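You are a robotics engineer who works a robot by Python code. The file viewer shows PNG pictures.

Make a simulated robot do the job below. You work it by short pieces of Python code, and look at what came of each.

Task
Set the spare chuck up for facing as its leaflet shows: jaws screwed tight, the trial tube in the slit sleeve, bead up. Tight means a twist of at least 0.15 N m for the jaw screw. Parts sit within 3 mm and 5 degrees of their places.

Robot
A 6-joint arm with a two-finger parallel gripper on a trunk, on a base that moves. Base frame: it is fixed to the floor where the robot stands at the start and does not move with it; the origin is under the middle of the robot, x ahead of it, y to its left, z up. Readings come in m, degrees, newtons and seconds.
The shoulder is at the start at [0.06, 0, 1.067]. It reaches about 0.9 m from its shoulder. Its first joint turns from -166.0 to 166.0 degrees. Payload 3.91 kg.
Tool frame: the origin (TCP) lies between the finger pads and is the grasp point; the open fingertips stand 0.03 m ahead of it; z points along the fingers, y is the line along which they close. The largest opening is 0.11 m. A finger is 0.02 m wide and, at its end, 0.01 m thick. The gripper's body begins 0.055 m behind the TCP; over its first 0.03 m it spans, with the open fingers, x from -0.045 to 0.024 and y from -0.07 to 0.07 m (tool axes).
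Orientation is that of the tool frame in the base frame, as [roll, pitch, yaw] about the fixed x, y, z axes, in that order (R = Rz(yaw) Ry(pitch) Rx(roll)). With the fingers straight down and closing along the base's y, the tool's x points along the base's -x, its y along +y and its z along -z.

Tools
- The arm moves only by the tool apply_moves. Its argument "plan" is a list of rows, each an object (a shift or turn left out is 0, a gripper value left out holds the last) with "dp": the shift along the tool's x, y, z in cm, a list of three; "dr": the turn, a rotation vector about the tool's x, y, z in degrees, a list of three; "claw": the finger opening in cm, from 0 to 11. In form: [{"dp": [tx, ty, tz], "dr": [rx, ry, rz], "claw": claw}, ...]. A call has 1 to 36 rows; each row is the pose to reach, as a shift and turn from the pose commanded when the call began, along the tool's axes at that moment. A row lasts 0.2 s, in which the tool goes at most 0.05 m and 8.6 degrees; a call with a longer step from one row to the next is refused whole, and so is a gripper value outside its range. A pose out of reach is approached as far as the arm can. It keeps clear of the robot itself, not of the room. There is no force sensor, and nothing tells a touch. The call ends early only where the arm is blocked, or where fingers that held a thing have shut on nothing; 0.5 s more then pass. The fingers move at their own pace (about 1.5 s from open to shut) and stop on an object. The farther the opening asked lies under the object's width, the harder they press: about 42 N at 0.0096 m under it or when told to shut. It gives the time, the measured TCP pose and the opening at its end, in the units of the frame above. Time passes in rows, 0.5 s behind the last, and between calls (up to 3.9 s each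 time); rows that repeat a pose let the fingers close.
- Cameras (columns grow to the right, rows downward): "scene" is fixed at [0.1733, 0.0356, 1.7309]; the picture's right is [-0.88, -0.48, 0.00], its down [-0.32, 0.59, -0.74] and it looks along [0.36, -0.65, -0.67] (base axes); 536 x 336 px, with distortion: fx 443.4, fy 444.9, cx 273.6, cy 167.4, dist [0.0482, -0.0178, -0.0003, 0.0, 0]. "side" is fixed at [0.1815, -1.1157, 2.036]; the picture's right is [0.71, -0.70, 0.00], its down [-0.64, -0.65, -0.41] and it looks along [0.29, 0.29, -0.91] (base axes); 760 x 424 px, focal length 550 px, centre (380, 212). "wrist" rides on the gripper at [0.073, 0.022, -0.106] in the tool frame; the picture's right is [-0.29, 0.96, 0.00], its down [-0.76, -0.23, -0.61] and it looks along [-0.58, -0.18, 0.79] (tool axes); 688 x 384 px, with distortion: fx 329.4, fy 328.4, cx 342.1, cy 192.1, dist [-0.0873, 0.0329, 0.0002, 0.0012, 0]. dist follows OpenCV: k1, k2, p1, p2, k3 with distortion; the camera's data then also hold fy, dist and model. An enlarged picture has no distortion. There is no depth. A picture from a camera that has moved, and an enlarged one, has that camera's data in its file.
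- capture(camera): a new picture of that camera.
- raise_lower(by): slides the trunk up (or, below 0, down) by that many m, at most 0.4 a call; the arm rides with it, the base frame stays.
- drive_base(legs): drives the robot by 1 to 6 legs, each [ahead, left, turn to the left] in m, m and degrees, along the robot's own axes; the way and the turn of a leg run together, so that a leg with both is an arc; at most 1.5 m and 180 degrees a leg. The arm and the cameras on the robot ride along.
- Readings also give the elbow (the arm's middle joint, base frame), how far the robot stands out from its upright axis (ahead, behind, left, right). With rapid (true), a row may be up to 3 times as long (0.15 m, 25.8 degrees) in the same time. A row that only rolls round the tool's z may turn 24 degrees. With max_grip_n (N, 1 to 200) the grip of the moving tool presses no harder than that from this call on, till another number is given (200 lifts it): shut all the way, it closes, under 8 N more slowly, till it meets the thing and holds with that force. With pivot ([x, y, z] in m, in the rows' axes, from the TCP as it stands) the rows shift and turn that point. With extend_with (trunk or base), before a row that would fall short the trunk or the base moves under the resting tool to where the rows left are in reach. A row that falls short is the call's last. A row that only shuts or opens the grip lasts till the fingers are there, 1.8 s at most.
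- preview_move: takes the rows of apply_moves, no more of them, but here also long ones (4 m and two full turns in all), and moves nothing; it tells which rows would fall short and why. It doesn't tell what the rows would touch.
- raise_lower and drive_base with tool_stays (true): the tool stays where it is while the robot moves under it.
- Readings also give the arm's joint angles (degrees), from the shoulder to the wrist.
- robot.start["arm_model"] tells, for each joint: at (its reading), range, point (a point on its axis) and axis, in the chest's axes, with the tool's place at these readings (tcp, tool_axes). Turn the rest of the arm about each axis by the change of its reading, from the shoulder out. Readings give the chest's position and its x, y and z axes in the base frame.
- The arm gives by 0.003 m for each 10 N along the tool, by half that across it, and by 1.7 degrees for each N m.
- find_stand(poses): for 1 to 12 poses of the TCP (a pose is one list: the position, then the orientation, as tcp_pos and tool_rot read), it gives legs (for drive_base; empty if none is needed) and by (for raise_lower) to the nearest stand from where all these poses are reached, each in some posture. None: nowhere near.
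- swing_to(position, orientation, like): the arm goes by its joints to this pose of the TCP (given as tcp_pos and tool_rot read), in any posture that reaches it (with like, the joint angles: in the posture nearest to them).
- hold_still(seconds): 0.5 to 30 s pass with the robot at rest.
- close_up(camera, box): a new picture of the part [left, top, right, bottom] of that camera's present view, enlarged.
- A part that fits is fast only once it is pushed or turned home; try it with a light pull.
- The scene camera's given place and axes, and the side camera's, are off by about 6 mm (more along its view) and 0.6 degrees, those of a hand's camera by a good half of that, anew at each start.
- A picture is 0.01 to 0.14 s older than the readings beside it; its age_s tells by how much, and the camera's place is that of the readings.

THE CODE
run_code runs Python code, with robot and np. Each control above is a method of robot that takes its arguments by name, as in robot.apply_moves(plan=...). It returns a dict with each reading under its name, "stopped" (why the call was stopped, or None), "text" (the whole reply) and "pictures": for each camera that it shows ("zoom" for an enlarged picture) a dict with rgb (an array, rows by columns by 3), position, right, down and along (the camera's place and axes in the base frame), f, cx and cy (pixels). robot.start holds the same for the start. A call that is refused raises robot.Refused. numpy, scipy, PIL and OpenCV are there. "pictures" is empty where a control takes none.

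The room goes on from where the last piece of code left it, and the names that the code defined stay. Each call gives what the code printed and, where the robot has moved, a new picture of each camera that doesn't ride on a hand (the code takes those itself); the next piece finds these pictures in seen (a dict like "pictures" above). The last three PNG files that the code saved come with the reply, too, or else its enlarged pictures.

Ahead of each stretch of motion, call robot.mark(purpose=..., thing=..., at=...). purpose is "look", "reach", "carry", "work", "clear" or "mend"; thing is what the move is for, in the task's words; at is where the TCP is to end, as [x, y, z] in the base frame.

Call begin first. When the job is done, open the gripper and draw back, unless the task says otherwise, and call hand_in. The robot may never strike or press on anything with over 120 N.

Request:
begin()

```text
The code runs in /workdir/runs/start0.
clock: 0.0
tcp_pos: [-0.1422, -0.3536, 1.1329]
tool_rot: [-179.9, 0.0, 180.0]
finger_gap: 0.1103
joint angles: [119.9, 17.4, 0.0, 82.2, 0.0, 80.5, -119.9]
elbow: [0.0214, -0.0694, 1.4206]
trunk travel left (down, up): [-0.507, 0.083]
robot x, y, heading: [0.0008, -0.0006, -0.1]
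stands out: [0.296, 0.296, 0.296, 0.423]
chest position: [-0.0019, -0.0003, 1.0663]
chest axes: [[1.0, 0.0, 0.0007], [0.0, 1.0, 0.0003], [-0.0007, -0.0003, 1.0]]
at 0 s; pictures: scene, side
```

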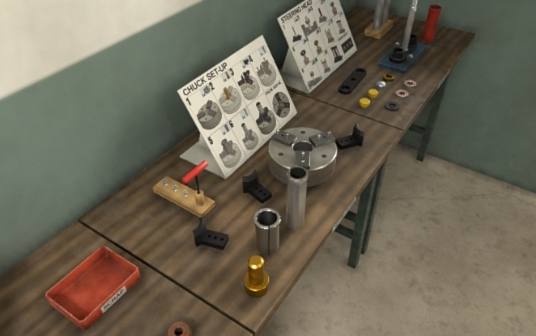

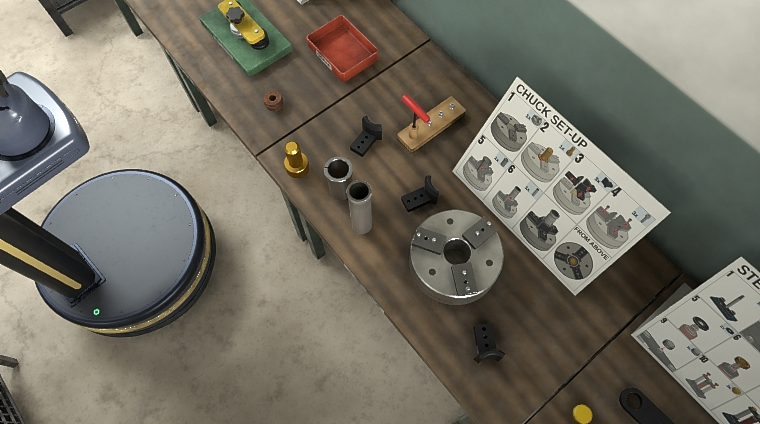

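```python
from PIL import Image
print(robot.start.keys())
print(robot.start['arm_model'])
print(robot.start['text'])
r=robot.close_up(camera='side',box=[450,70,680,300])
z=r['pictures']['zoom']; print(z['rgb'].shape, {k:v for k,v in z.items() if k!='rgb'})
Image.fromarray(z['rgb']).save('a.png')
r=robot.close_up(camera='scene',box=[170,30,310,185])
z=r['pictures']['zoom']; print(z['rgb'].shape)
Image.fromarray(z['rgb']).save('b.png')
```

```text
dict_keys(['stopped', 'text', 'clock', 'tcp_pos', 'tool_rot', 'finger_gap', 'joint angles', 'elbow', 'trunk travel left (down, up)', 'robot x, y, heading', 'stands out', 'chest position', 'chest axes', 'pictures', 'arm_model'])
{'at': [119.92, 17.38, 0.0, 82.16, -0.01, 80.45, -119.92], 'range': [[-164.0, 164.0], [-84.0, 118.0], [0.0, 0.0], [2.0, 152.0], [-164.0, 164.0], [-115.0, 115.0], [-172.0, 172.0]], 'point': [[0.0606, 0.0002, -0.1655], [0.0607, 0.0003, 0.0001], [0.0445, -0.028, 0.1044], [0.021, -0.0691, 0.3565], [-0.0294, -0.1567, 0.3091], [-0.1418, -0.352, 0.2714], [-0.1419, -0.352, 0.2014]], 'axis': [[-0.0007, -0.0003, -1.0], [0.8667, -0.4988, -0.0005], [0.0, 0.0, 0.0], [0.8667, -0.4988, -0.0005], [-0.492, -0.8548, -0.1653], [0.8667, -0.4988, -0.0006], [-0.0008, -0.0002, -1.0]], 'slides': [False, False, False, False, False, False, False], 'tcp': [-0.142, -0.352, 0.0664], 'tool_axes': [[-1.0, 0.0, 0.0008], [0.0, 1.0, -0.0002], [-0.0008, -0.0002, -1.0]]}
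clock: 0.0
tcp_pos: [-0.1422, -0.3536, 1.1329]
tool_rot: [-179.9, 0.0, 180.0]
finger_gap: 0.1103
joint angles: [119.9, 17.4, 0.0, 82.2, 0.0, 80.5, -119.9]
elbow: [0.0214, -0.0694, 1.4206]
trunk travel left (down, up): [-0.507, 0.083]
robot x, y, heading: [0.0008, -0.0006, -0.1]
stands out: [0.296, 0.296, 0.296, 0.423]
chest position: [-0.0019, -0.0003, 1.0663]
chest axes: [[1.0, 0.0, 0.0007], [0.0, 1.0, 0.0003], [-0.0007, -0.0003, 1.0]]
(424, 760, 3) {'position': array([ 0.1815, -1.1157,  2.036 ]), 'right': array([ 0.7129, -0.7013,  0.    ]), 'down': array([-0.6391, -0.6497, -0.4116]), 'along': array([ 0.2886,  0.2934, -0.9114]), 'f': 1014.8, 'cx': 59.5, 'cy': 261.8, 'age_s': 0.039}
(332, 536, 3)
at 0 s; pictures: a.png, b.png
```

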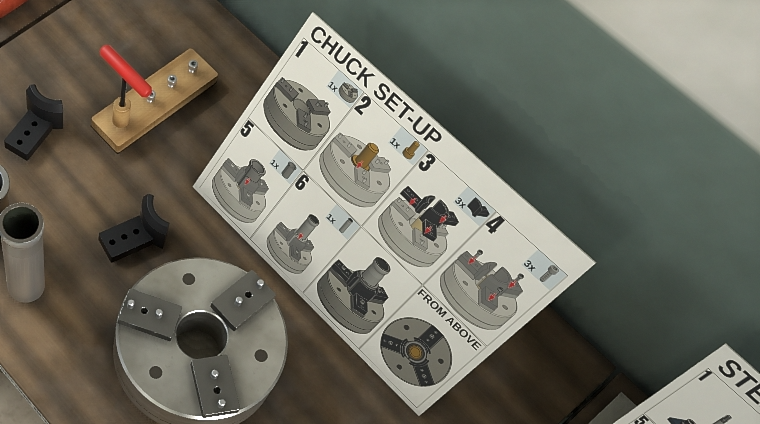

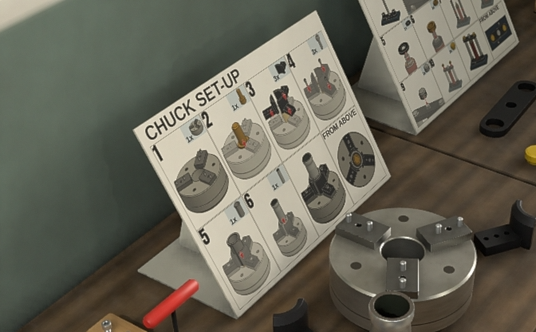

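```python
import cv2
def zoom(cam,box,name=None,scale=1):
    r=robot.close_up(camera=cam,box=[int(b) for b in box])
    z=r['pictures']['zoom']
    if name:
        im=Image.fromarray(z['rgb'])
        if scale!=1: im=im.resize((int(im.width*scale),int(im.height*scale)),Image.LANCZOS)
        im.save(name)
    return z
zs=[zoom('side',b) for b in ([480,95,590,175],[545,155,655,255],[455,145,565,225],[510,205,620,290])]
im=np.vstack([np.hstack([zs[0]['rgb'],zs[1]['rgb']]),np.hstack([zs[2]['rgb'],zs[3]['rgb']])])
Image.fromarray(im).save('a.png')
```

```text
at 0 s; pictures: a.png
```

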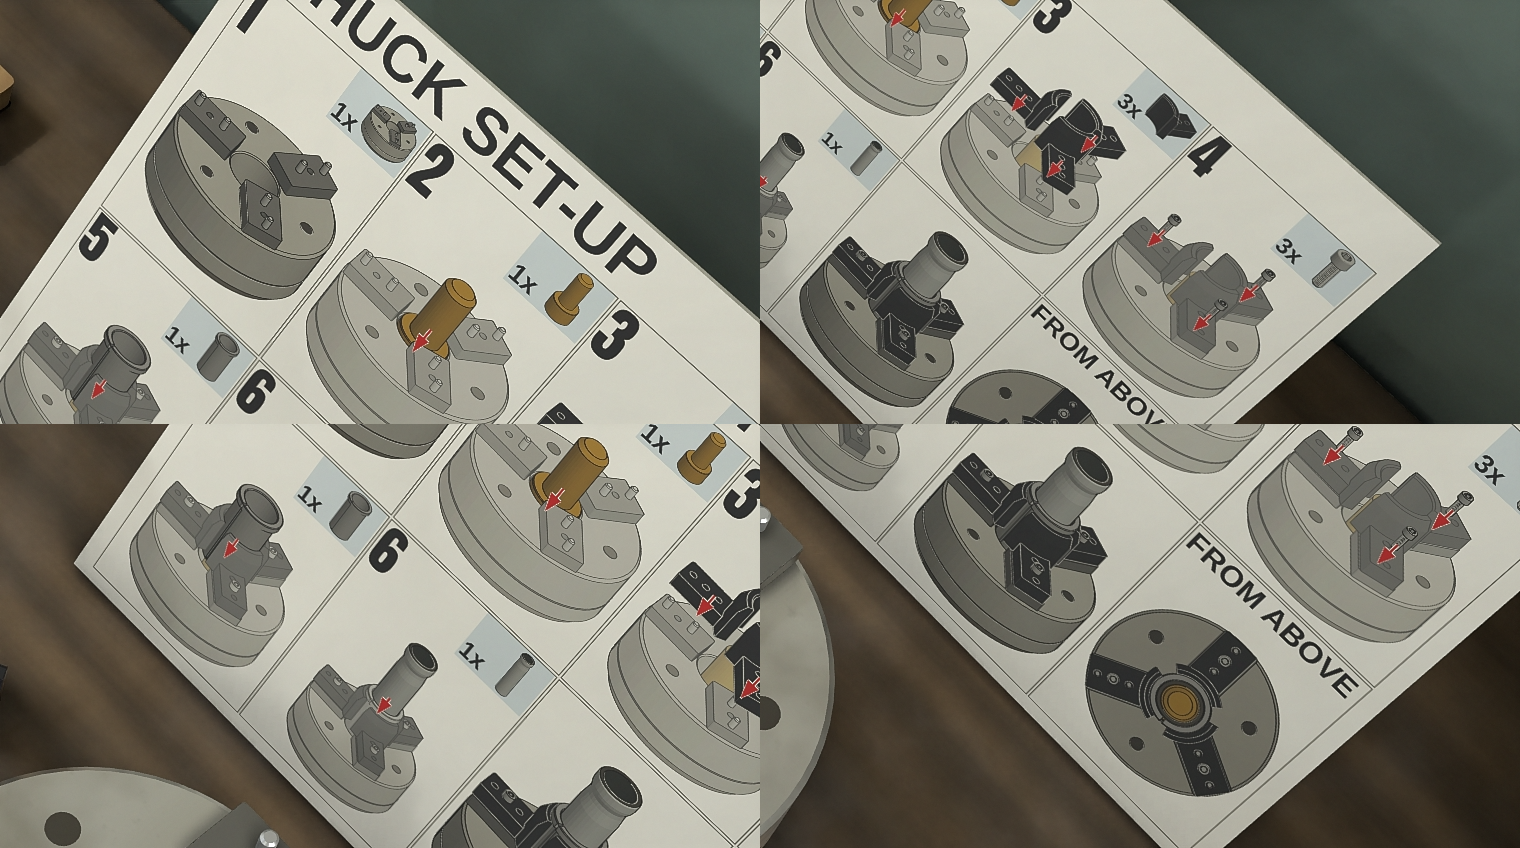

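```python
def mosaic(cam,box,S=6):
    # undistorted mosaic at S x focal of the base camera
    base=robot.capture(camera=cam)['pictures'][cam]
    H,W=base['rgb'].shape[:2]
    f=base['f']*S
    l,t,r_,b=box
    out=np.zeros((int((b-t)*S),int((r_-l)*S),3),np.uint8)
    cx=(base['cx']-l)*S; cy=(base['cy']-t)*S
    w=int(W/S); h=int(H/S)
    for y in range(t,b,h-8):
        for x in range(l,r_,w-8):
            x0=max(0,min(x-4,W-w)); y0=max(0,min(y-4,H-h))
            z=zoom(cam,[x0,y0,x0+w,y0+h])
            s=f/z['f']
            M=np.array([[s,0,cx-s*z['cx']],[0,s,cy-s*z['cy']]])
            wi=cv2.warpAffine(z['rgb'],M,(out.shape[1],out.shape[0]),flags=cv2.INTER_CUBIC)
            m=np.zeros(z['rgb'].shape[:2],np.uint8); m[3:-3,3:-3]=1
            mi=cv2.warpAffine(m,M,(out.shape[1],out.shape[0]),flags=cv2.INTER_NEAREST)>0
            out[mi]=wi[mi]
    d={k:z[k] for k in ('position','right','down','along')}
    d.update(rgb=out,f=f,cx=cx,cy=cy)
    return d
print({k:v for k,v in robot.start['pictures']['scene'].items() if k!='rgb'})
SIDE0=mosaic('side',[270,85,520,375])
SCENE0=mosaic('scene',[140,110,375,305])
Image.fromarray(SIDE0['rgb']).save('a.png');Image.fromarray(SCENE0['rgb']).save('b.png')
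```

```text
{'position': array([0.1733, 0.0356, 1.7309]), 'right': array([-0.8775, -0.4796,  0.    ]), 'down': array([-0.3221,  0.5894, -0.7409]), 'along': array([ 0.3553, -0.6501, -0.6717]), 'f': 443.4, 'cx': 273.6, 'cy': 167.4, 'fy': 444.9, 'dist': array([ 0.0482, -0.0178, -0.0003,  0.    ,  0.    ]), 'model': 'radial', 'age_s': 0.023}
at 0 s; pictures: a.png, b.png
```

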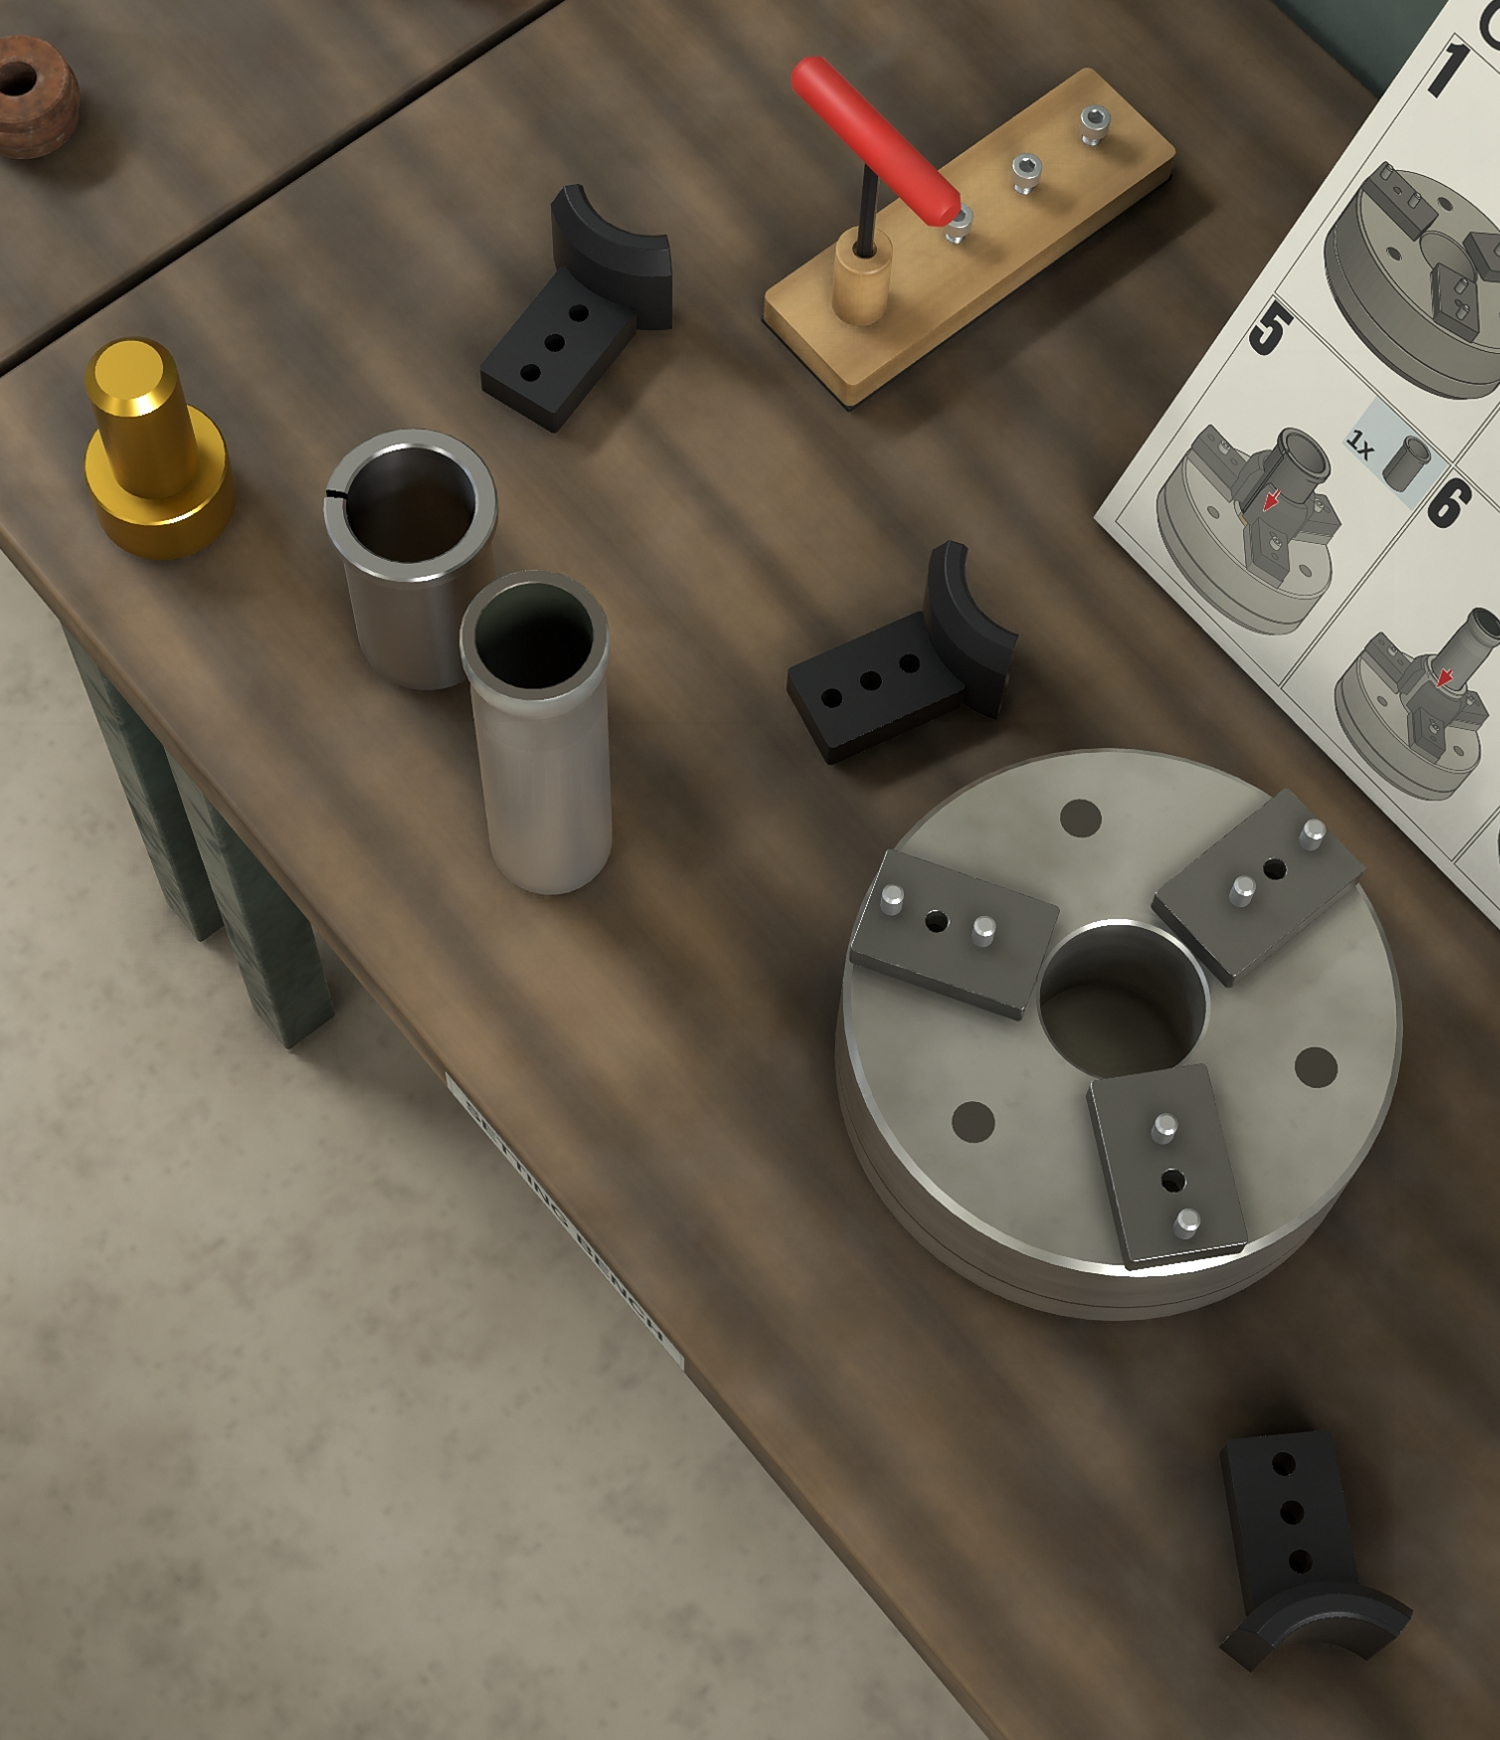

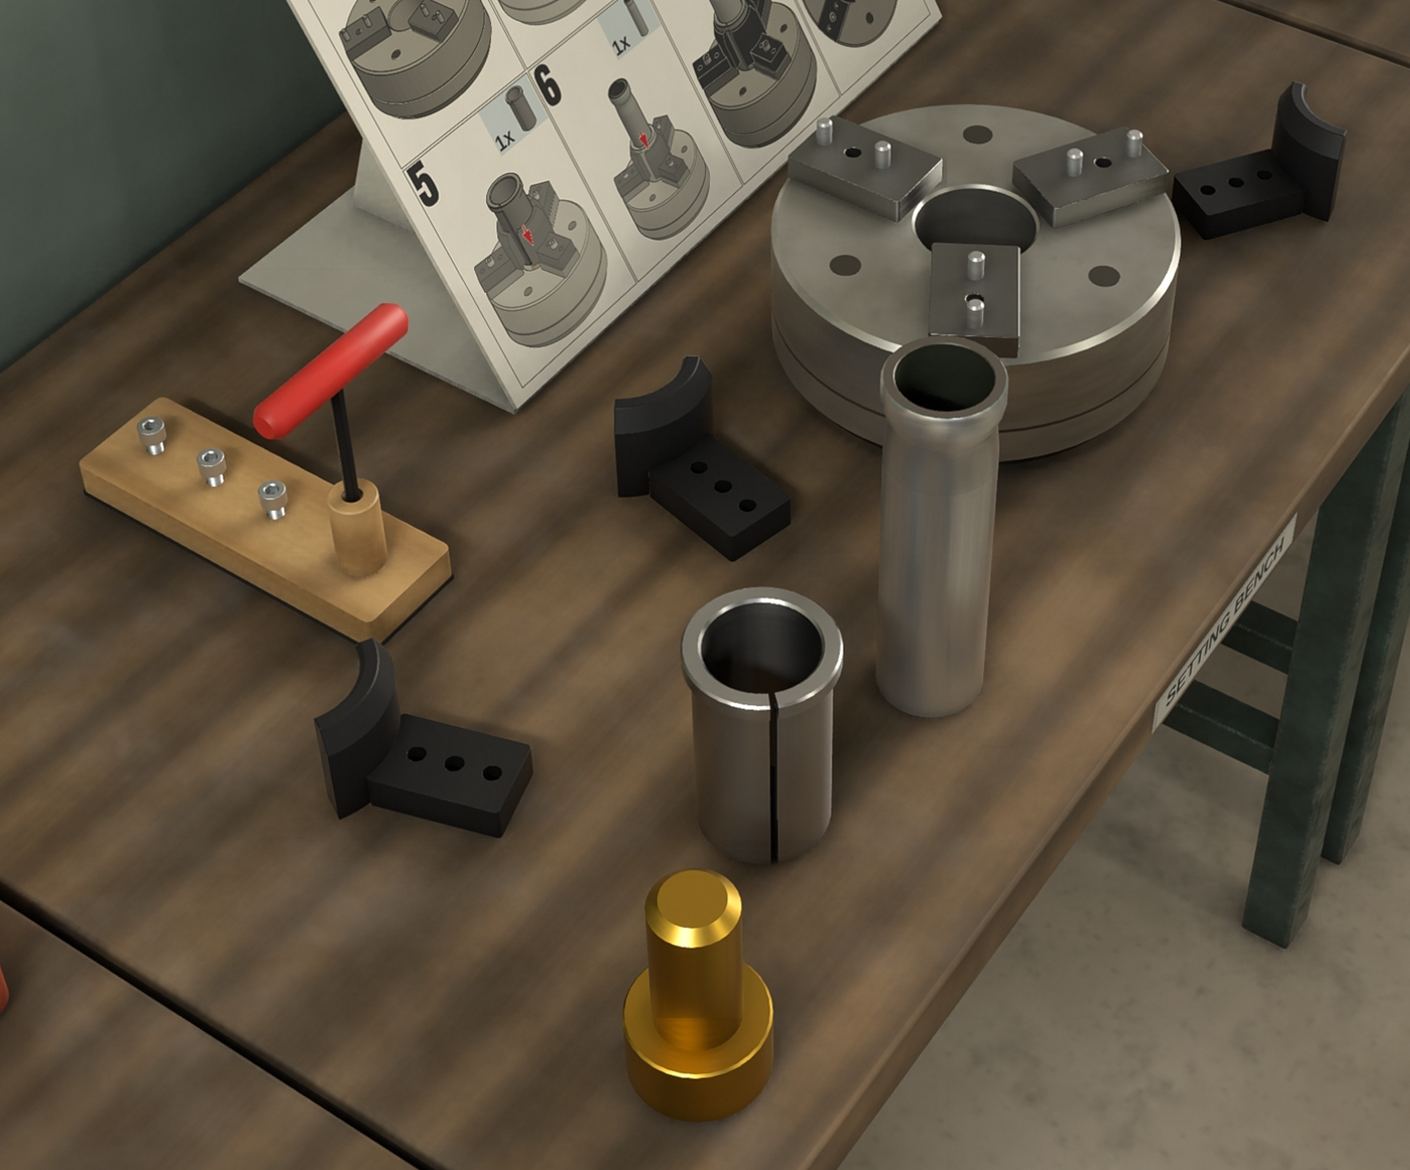

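```python
L=mosaic('side',[445,70,680,300])
src=np.float32([[517,77],[671,212],[577,295],[452,171]])
src=(src-np.float32([445,70]))*6
dst=np.float32([[0,0],[2000,0],[2000,1400],[0,1400]])
Hm=cv2.getPerspectiveTransform(src,dst)
w=cv2.warpPerspective(L['rgb'],Hm,(2000,1400),flags=cv2.INTER_CUBIC)
Image.fromarray(w).save('a.png')
w0=robot.capture(camera='wrist')['pictures']['wrist']
Image.fromarray(w0['rgb']).save('b.png')
print({k:v for k,v in w0.items() if k!='rgb'})
```

```text
{'position': array([-0.2164, -0.3298,  1.2374]), 'right': array([ 2.896e-01,  9.572e-01, -2.000e-04]), 'down': array([ 0.7598, -0.2297,  0.6083]), 'along': array([ 0.5822, -0.1764, -0.7937]), 'f': 329.4, 'cx': 342.1, 'cy': 192.1, 'fy': 328.4, 'dist': array([-0.0873,  0.0329,  0.0002,  0.0012,  0.    ]), 'model': 'radial', 'age_s': 0.033}
at 0 s; pictures: a.png, b.png
```

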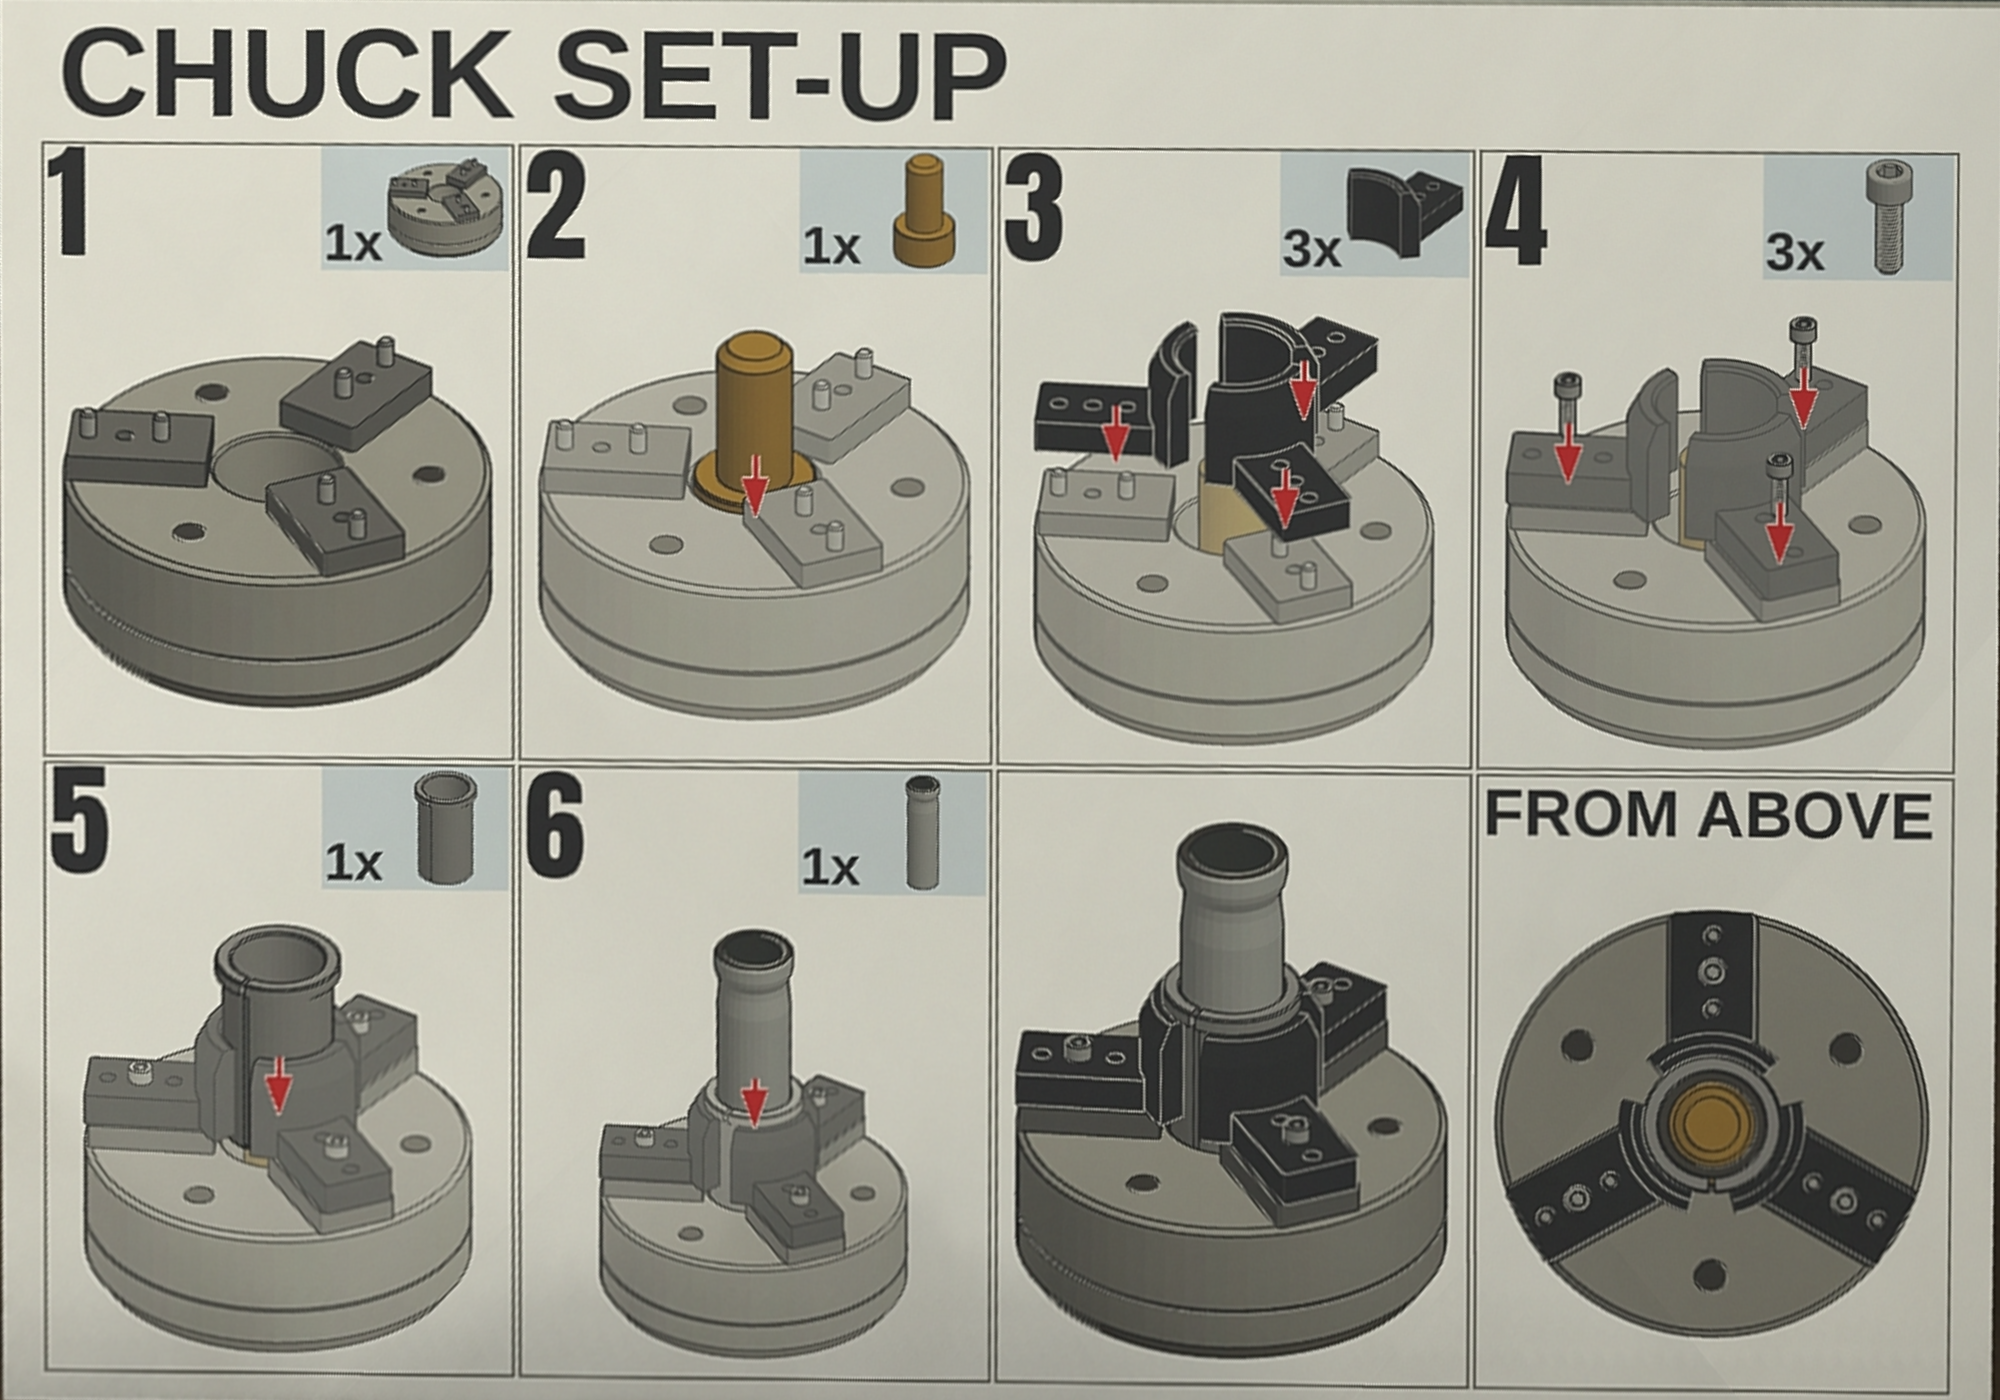

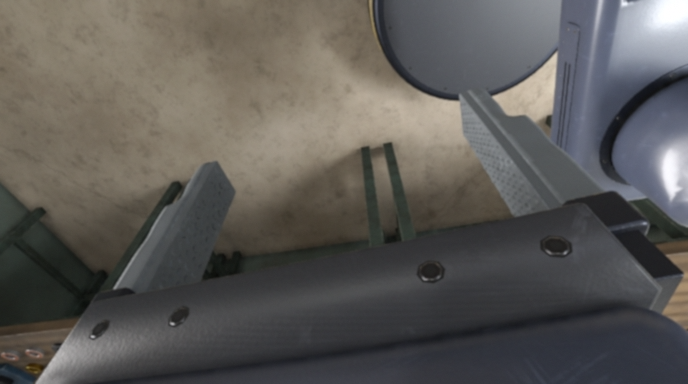

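```python
from scipy.spatial.transform import Rotation as Rot
from scipy.optimize import least_squares
np.set_printoptions(precision=4,suppress=True,linewidth=160)
def camR(c):
    M=np.array([c['right'],c['down'],c['along']]).T
    u,s,vt=np.linalg.svd(M); return u@vt
def ray(c,p):
    d=camR(c)@np.array([(p[0]-c['cx'])/c['f'],(p[1]-c['cy'])/c['f'],1]); return np.array(c['position']),d/np.linalg.norm(d)
def proj(c,X):
    q=(np.atleast_2d(X)-c['position'])@camR(c)
    return np.c_[c['cx']+c['f']*q[:,0]/q[:,2],c['cy']+c['f']*q[:,1]/q[:,2]].squeeze()
def tri(*obs):
    A=np.zeros((3,3));b=np.zeros(3);R=[]
    for c,p in obs:
        o,d=ray(c,p);P=np.eye(3)-np.outer(d,d);A+=P;b+=P@o;R.append((P,o))
    X=np.linalg.solve(A,b); return X,max(np.linalg.norm(P@(X-o)) for P,o in R)
def onz(c,p,z):
    o,d=ray(c,p); return o+d*(z-o[2])/d[2]
PTS={'Ao':((891,897),(976,305)),'Ai':((984,929),(976,257)),
'Bo':((1314,831),(824,123)),'Bh':((1274,868),(853,152)),'Bi':((1243,887),(883,147)),
'Ci':((1165,1125),(1075,154)),'Ch':((1173,1180),(1103,162)),'Co':((1188,1220),(1135,135)),
'dAB':((1080,818),(845,265)),'dBC':((1316,1067),(977,134)),'dCA':((973,1122),(1104,276)),
'j1i':((578,313),(417,753)),'j1m':((554,342),(454,763)),'j1o':((530,372),(492,773)),
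'j2i':((909,663),(698,467)),'j2m':((871,680),(723,486)),'j2o':((831,698),(747,505)),
'j3i':((1300,1561),(1264,174)),'j3m':((1292,1512),(1236,182)),'j3o':((1283,1463),(1207,190)),
's3':((1096,118),(151,426)),'s2':((1027,165),(211,458)),'s1':((958,215),(273,490)),
'plug':((129,369),(692,898)),'sleeve':((411,503),(762,646)),'tube':((534,634),(944,377)),
'post':((864,249),(353,494)),'leaf':((1094,519),(514,412))}
for k,(a,b) in PTS.items():
    X,e=tri((SIDE0,a),(SCENE0,b)); print(k,X,round(e*1000,2))
```

```text
Ao [ 0.5639 -0.8468  0.8873] 3.94
Ai [ 0.5798 -0.8798  0.8864] 3.83
Bo [ 0.6974 -0.9402  0.8858] 4.31
Bh [ 0.6794 -0.938   0.8752] 4.71
Bi [ 0.6609 -0.9365  0.8861] 4.35
Ci [ 0.571  -0.9782  0.8861] 3.82
Ch [ 0.5611 -0.9929  0.8746] 4.08
Co [ 0.5503 -1.0078  0.886 ] 3.82
dAB [ 0.6476 -0.8695  0.8619] 4.64
dBC [ 0.6365 -0.9997  0.8606] 4.28
dCA [ 0.5292 -0.9244  0.8614] 4.08
j1i [ 0.69   -0.5432  0.8051] 5.91
j1m [ 0.6724 -0.5464  0.805 ] 5.91
j1o [ 0.6547 -0.5499  0.8049] 5.93
j2i [ 0.6718 -0.7602  0.8028] 5.23
j2m [ 0.6546 -0.7546  0.8029] 5.51
j2o [ 0.6373 -0.7487  0.803 ] 5.1
j3i [ 0.5104 -1.1155  0.7999] 3.71
j3m [ 0.5218 -1.1016  0.7997] 3.91
j3o [ 0.5333 -1.0872  0.7997] 3.86
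s3 [ 0.9146 -0.6398  0.8222] 6.71
s2 [ 0.8743 -0.6355  0.8229] 6.83
s1 [ 0.834  -0.6321  0.8231] 6.6
plug [ 0.5067 -0.4781  0.8962] 5.12
sleeve [ 0.5456 -0.6019  0.896 ] 5.22
tube [ 0.5159 -0.7076  0.9753] 4.39
post [ 0.7787 -0.6269  0.8512] 5.95
leaf [ 0.7844 -0.7638  0.7863] 5.48
at 0 s; pictures: none, as the robot has not moved
```

```python
S1=mosaic('side',[0,0,480,424],S=3); Image.fromarray(S1['rgb']).save('a.png')
S2=mosaic('scene',[0,0,536,336],S=3); Image.fromarray(S2['rgb']).save('b.png')
print('edge',onz(SIDE0,(448,1072),0.785),onz(SIDE0,(990,1738),0.785),onz(SIDE0,(0,545),0.785))
print('legs',onz(SIDE0,(289,1050),0),onz(SIDE0,(200,942),0),onz(SIDE0,(333,1018),0),onz(SCENE0,(1287,948),0),onz(SCENE0,(1243,928),0),onz(SCENE0,(1340,864),0))
poses=[[0.915,-0.64,0.845,180,0,180],[0.915,-0.64,0.95,180,0,180],[0.507,-0.478,0.89,180,0,180],[0.52,-1.10,0.82,180,0,180],[0.604,-0.931,1.13,180,0,180],[0.68,-0.938,1.0,180,0,180]]
print(robot.find_stand(poses=poses))
```

```text
edge [ 0.4223 -0.7504  0.785 ] [ 0.3886 -1.0777  0.785 ] [ 0.4477 -0.442   0.785 ]
legs [ 0.51   -0.4375  0.    ] [ 0.5184 -0.3402  0.    ] [ 0.5452 -0.4412  0.    ] [ 0.425  -1.2091  0.    ] [ 0.4618 -1.2102  0.    ] [ 0.4167 -1.3045  0.    ]
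{'stopped': None, 'text': 'legs: [[0.225, -0.675, 0.0]]\nby: 0.0', 'legs': [[0.225, -0.675, 0.0]], 'by': 0.0, 'pictures': {}}
at 0 s; pictures: scene, side, a.png, b.png
```

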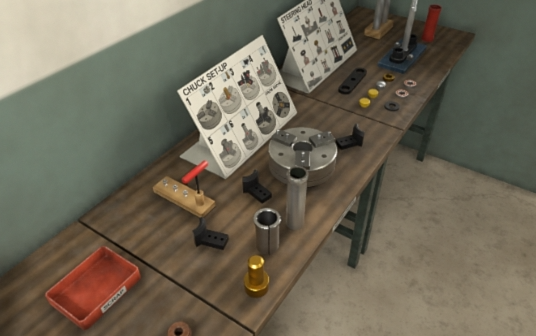

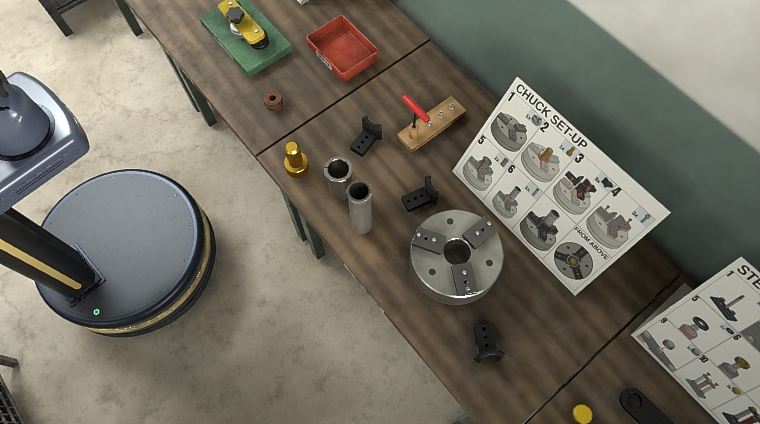

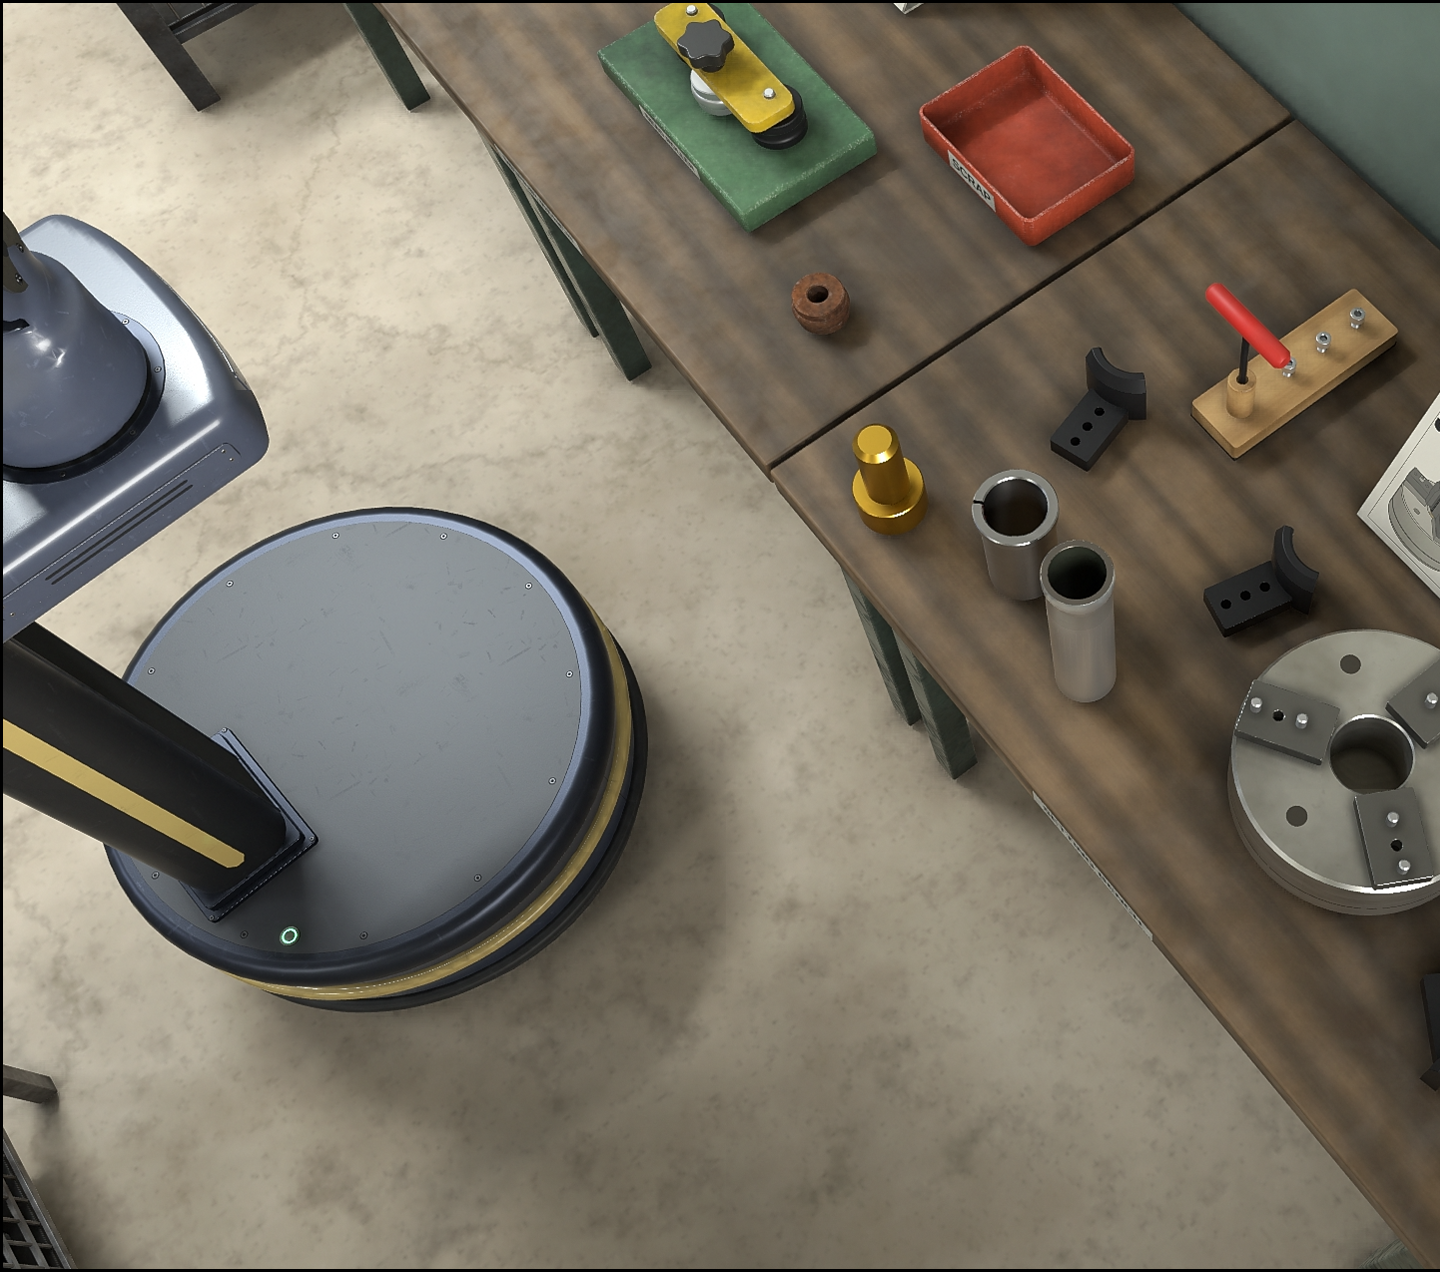

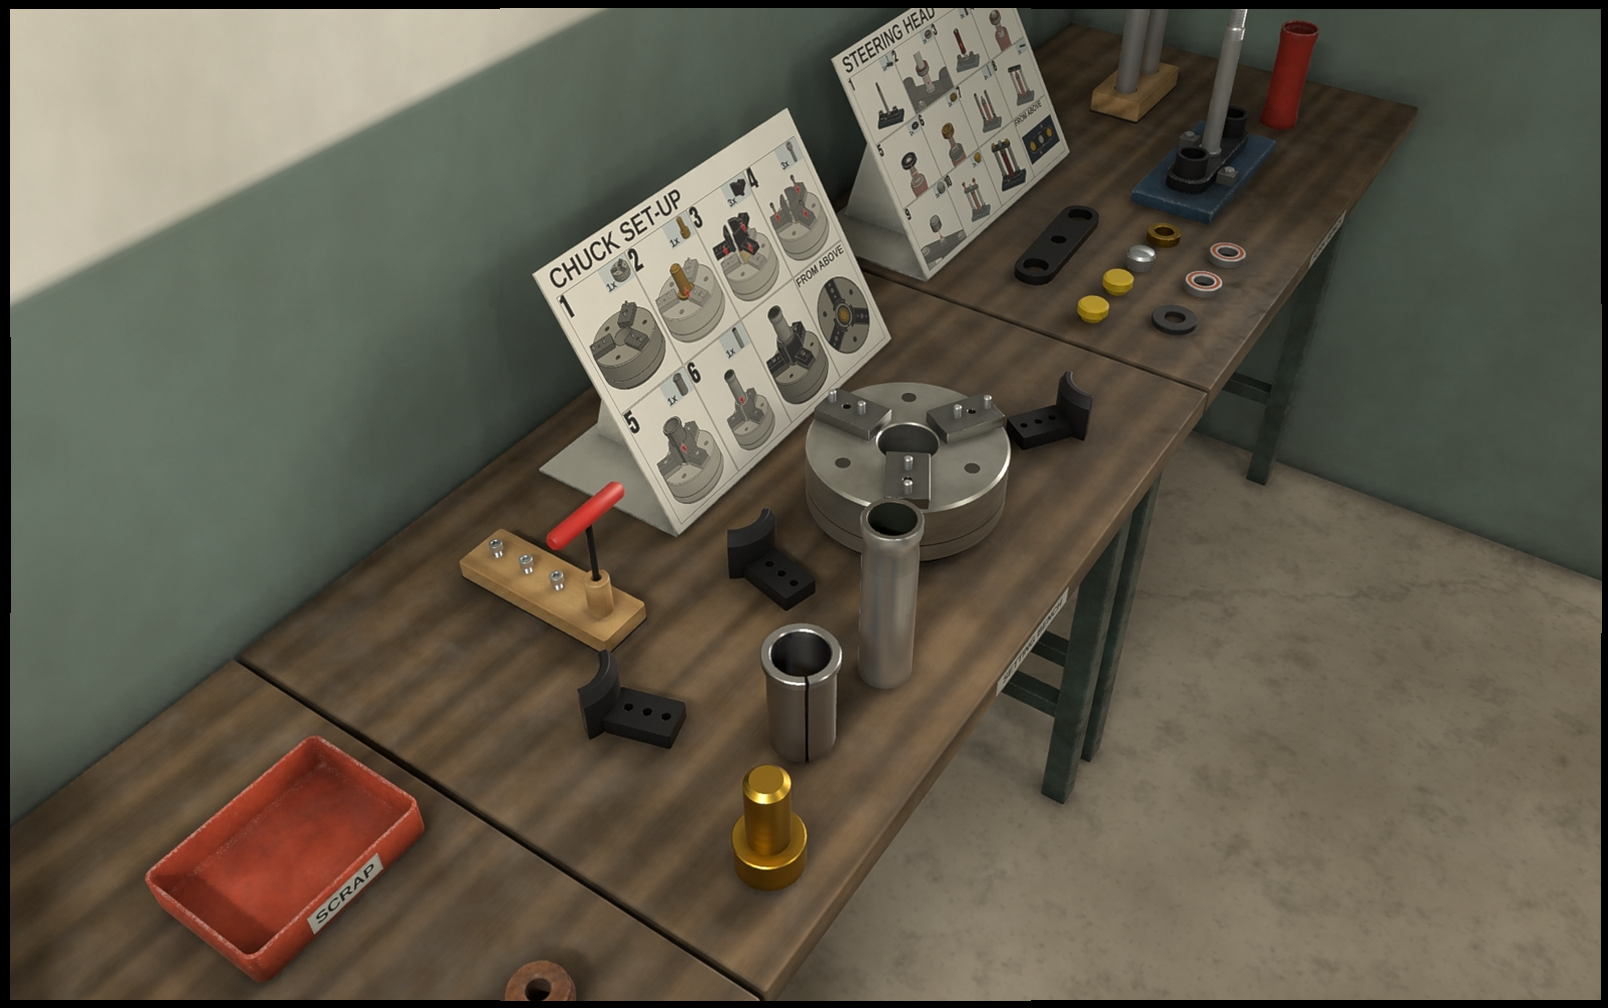

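```python
for z in (0,0.3,0.6,0.9,1.1): print(z,onz(S1,(3,1130),z),onz(S1,(72,1268),z),onz(S1,(55,1090),z))
for z in (0.78,0.82,0.86,0.9): print(z,onz(S1,(268,440),z),onz(S1,(60,215),z),onz(S1,(225,395),z))
S3=mosaic('side',[0,330,120,424],S=6); Image.fromarray(S3['rgb']).save('a.png')
print(seen['side'].keys())
```

```text
0 [-0.5927  0.0295  0.    ] [-0.6128 -0.1666  0.    ] [-0.5248  0.028   0.    ]
0.3 [-0.4786 -0.1392  0.3   ] [-0.4957 -0.3064  0.3   ] [-0.4208 -0.1405  0.3   ]
0.6 [-0.3645 -0.308   0.6   ] [-0.3787 -0.4463  0.6   ] [-0.3167 -0.309   0.6   ]
0.9 [-0.2505 -0.4767  0.9   ] [-0.2617 -0.5861  0.9   ] [-0.2126 -0.4775  0.9   ]
1.1 [-0.1744 -0.5892  1.1   ] [-0.1836 -0.6794  1.1   ] [-0.1432 -0.5899  1.1   ]
0.78 [ 0.1641 -0.037   0.78  ] [0.1587 0.3135 0.78  ] [0.1622 0.0303 0.78  ]
0.82 [ 0.1647 -0.0713  0.82  ] [0.1594 0.2679 0.82  ] [ 0.1628 -0.0062  0.82  ]
0.86 [ 0.1652 -0.1057  0.86  ] [0.1601 0.2224 0.86  ] [ 0.1634 -0.0427  0.86  ]
0.9 [ 0.1658 -0.14    0.9   ] [0.1609 0.1769 0.9   ] [ 0.164  -0.0792  0.9   ]
dict_keys(['position', 'right', 'down', 'along', 'f', 'cx', 'cy', 'age_s', 'rgb'])
at 0 s; pictures: a.png
```

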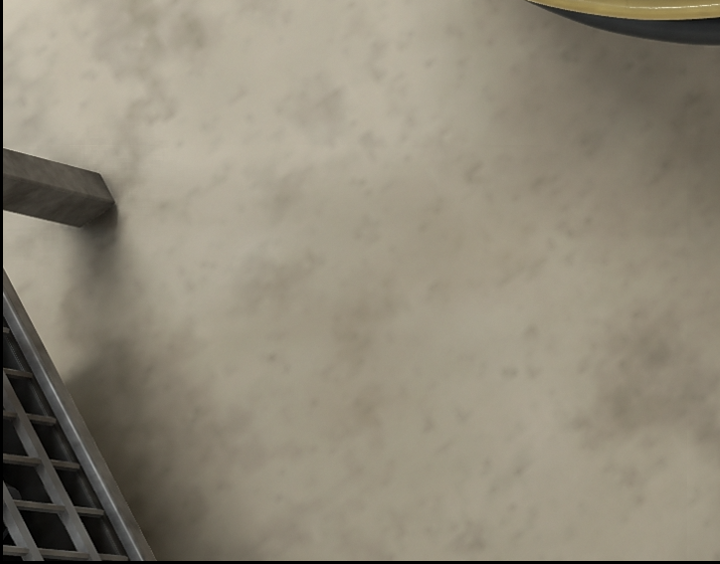

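```python
robot.mark(purpose='reach',thing='brass stop plug',at=[0.073,-1.044,1.133])
r=robot.drive_base(legs=[[0.215,-0.69,0]])
print(r['text'])
w=robot.capture(camera='wrist'); print(w['text'])
Image.fromarray(w['pictures']['wrist']['rgb']).save('a.png')
```

```text
clock: 4.0
tcp_pos: [0.0693, -1.0318, 1.1324]
tool_rot: [-180.0, 0.1, 179.6]
finger_gap: 0.1103
joint angles: [119.9, 17.4, 0.0, 82.1, 0.0, 80.5, -119.9]
elbow: [0.2335, -0.7495, 1.4237]
trunk travel left (down, up): [-0.507, 0.083]
robot x, y, heading: [0.2148, -0.6796, -0.5]
stands out: [0.296, 0.296, 0.296, 0.422]
chest position: [0.2146, -0.6803, 1.0663]
chest axes: [[1.0, -0.0061, 0.0008], [0.0061, 1.0, 0.0001], [-0.0008, -0.0001, 1.0]]
taken
at 4 s; pictures: scene, side, a.png
```

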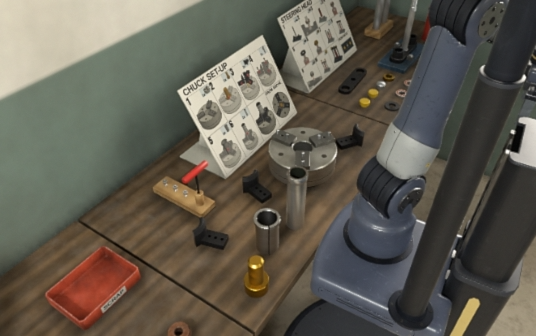

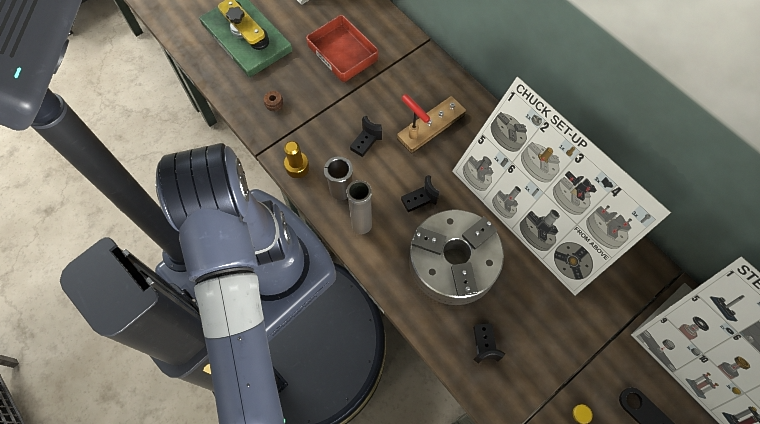

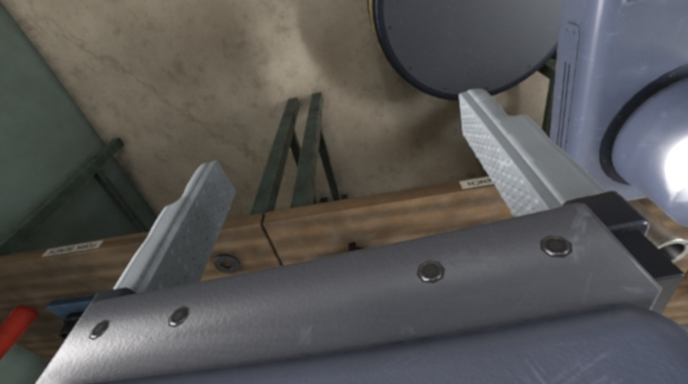

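```python
from scipy.spatial.transform import Slerp
def Rrpy(a): return Rot.from_euler('xyz',a,degrees=True).as_matrix()
def Rz(a): return Rot.from_euler('z',a,degrees=True).as_matrix()
def Rdown(psi): return Rz(psi)@np.diag([1.,-1,-1])
print({k:repr(r[k]) for k in ('tcp_pos','tool_rot','joint angles')})
# tool orientation at 4 decimals, from the wrist camera's axes
Rtc0=Rrpy(r['tool_rot']).T@camR(w['pictures']['wrist']); Rtc1=Rrpy(robot.start['tool_rot']).T@camR(w0)
print(Rtc0,Rtc1,Rrpy(r['tool_rot']).T@(w['pictures']['wrist']['position']-r['tcp_pos']),Rrpy(robot.start['tool_rot']).T@(w0['position']-robot.start['tcp_pos']))
CMD={'p':np.array(r['tcp_pos'],float),'psi':179.6,'R':Rdown(179.6),'claw':11.0}
LOG=[]
def rows_from(poses):
    rows=[]
    for p,R,c in poses:
        row={'dp':(CMD['R'].T@(p-CMD['p'])*100).tolist(),'dr':Rot.from_matrix(CMD['R'].T@R).as_rotvec(degrees=True).tolist()}
        if c is not None: row['claw']=float(c)
        rows.append(row)
    return rows
def plan_path(wps,v=0.042,wv=8.0,smooth=3):
    # wps: (p,psi,claw or None[,v]) ; rows along a rounded path with eased ends
    P=[np.r_[CMD['p'],CMD['psi']]];T=[0];C=[]
    for wp in wps:
        q=np.r_[wp[0],wp[1]]; vv=wp[3] if len(wp)>3 else v
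        T.append(T[-1]+max(np.linalg.norm(q[:3]-P[-1][:3])/vv,abs(q[3]-P[-1][3])/wv,1e-3)); P.append(q); C.append(wp[2])
    P=np.array(P);T=np.array(T); n=int(np.ceil(T[-1]+smooth-1e-6)); T=T*(n-smooth)/T[-1]
    out=[]
    for i in range(1,n+1):
        ts=np.linspace(i-smooth,i,31)
        q=np.array([np.interp(ts,T,P[:,j]).mean() for j in range(4)])
        k=int(np.clip(np.searchsorted(T,i-smooth,side='right')-1,0,len(C)-1))
        cs=[c for c in C[:k+1] if c is not None]
        out.append((q[:3],q[3],cs[-1] if cs else None))
    return out
def report(r,quiet=False):
    e=np.array(r['tcp_pos'])-CMD['p']; er=Rot.from_matrix(Rrpy(r['tool_rot'])@CMD['R'].T).as_rotvec(degrees=True)
    LOG.append(dict(p=CMD['p'].copy(),R=CMD['R'].copy(),psi=CMD['psi'],e=e,er=er,r={k:v for k,v in r.items() if k!='pictures'}))
    if not quiet: print('t',r['clock'],'cmd',CMD['p'],round(CMD['psi'],2),'err mm',np.round(e*1000,1),'deg',np.round(er,2),'gap',r['finger_gap'],'q',np.array(r['joint angles']),'chest z',r['chest position'][2],'STOP' if r['stopped'] else '',r['stopped'] or '')
def run(path,quiet=False,**kw):
    global LAST
    for i in range(0,len(path),36):
        ch=path[i:i+36]
        r=robot.apply_moves(plan=rows_from([(p,Rdown(s),c) for p,s,c in ch]),**kw); LAST=r
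        CMD.update(p=np.array(ch[-1][0],float),psi=float(ch[-1][1]),R=Rdown(ch[-1][1]))
        report(r,quiet)
        if r['stopped']: print(r['text']); raise RuntimeError('stopped')
    return r
def prev(path):
    r=robot.preview_move(plan=rows_from([(p,Rdown(s),c) for p,s,c in path[:36]])); print(len(path),r['text'])
def go(wps,v=0.042,wv=8.0,smooth=3,**kw): return run(plan_path(wps,v,wv,smooth),**kw)
V={}
def wview(name,box=(60,0,640,270),S=3,save='a.png'):
    m=mosaic('wrist',list(box),S=S); m['cp']=CMD['p'].copy(); m['cR']=CMD['R'].copy(); m['log']=LOG[-1]; V[name]=m
    if save: Image.fromarray(m['rgb']).save(save)
    return m
pth=plan_path([([0.25,-1.06,1.12],180,None),([0.42,-1.02,1.09],182,None),([0.52,-0.93,1.07],185,None)])
prev(pth)
```

```text
{'tcp_pos': '[0.0693, -1.0318, 1.1324]', 'tool_rot': '[-180.0, 0.1, 179.6]', 'joint angles': '[119.9, 17.4, 0.0, 82.1, 0.0, 80.5, -119.9]'}
[[-0.2891 -0.7604 -0.5816]
 [ 0.9573 -0.2307 -0.1742]
 [-0.0017 -0.6071  0.7946]] [[-0.2896 -0.7597 -0.5822]
 [ 0.9571 -0.2308 -0.175 ]
 [-0.0014 -0.6079  0.794 ]] [ 0.0723  0.0216 -0.1066] [ 0.0742  0.0236 -0.1045]
15 every row is in reach
at 4 s; pictures: scene, side
```

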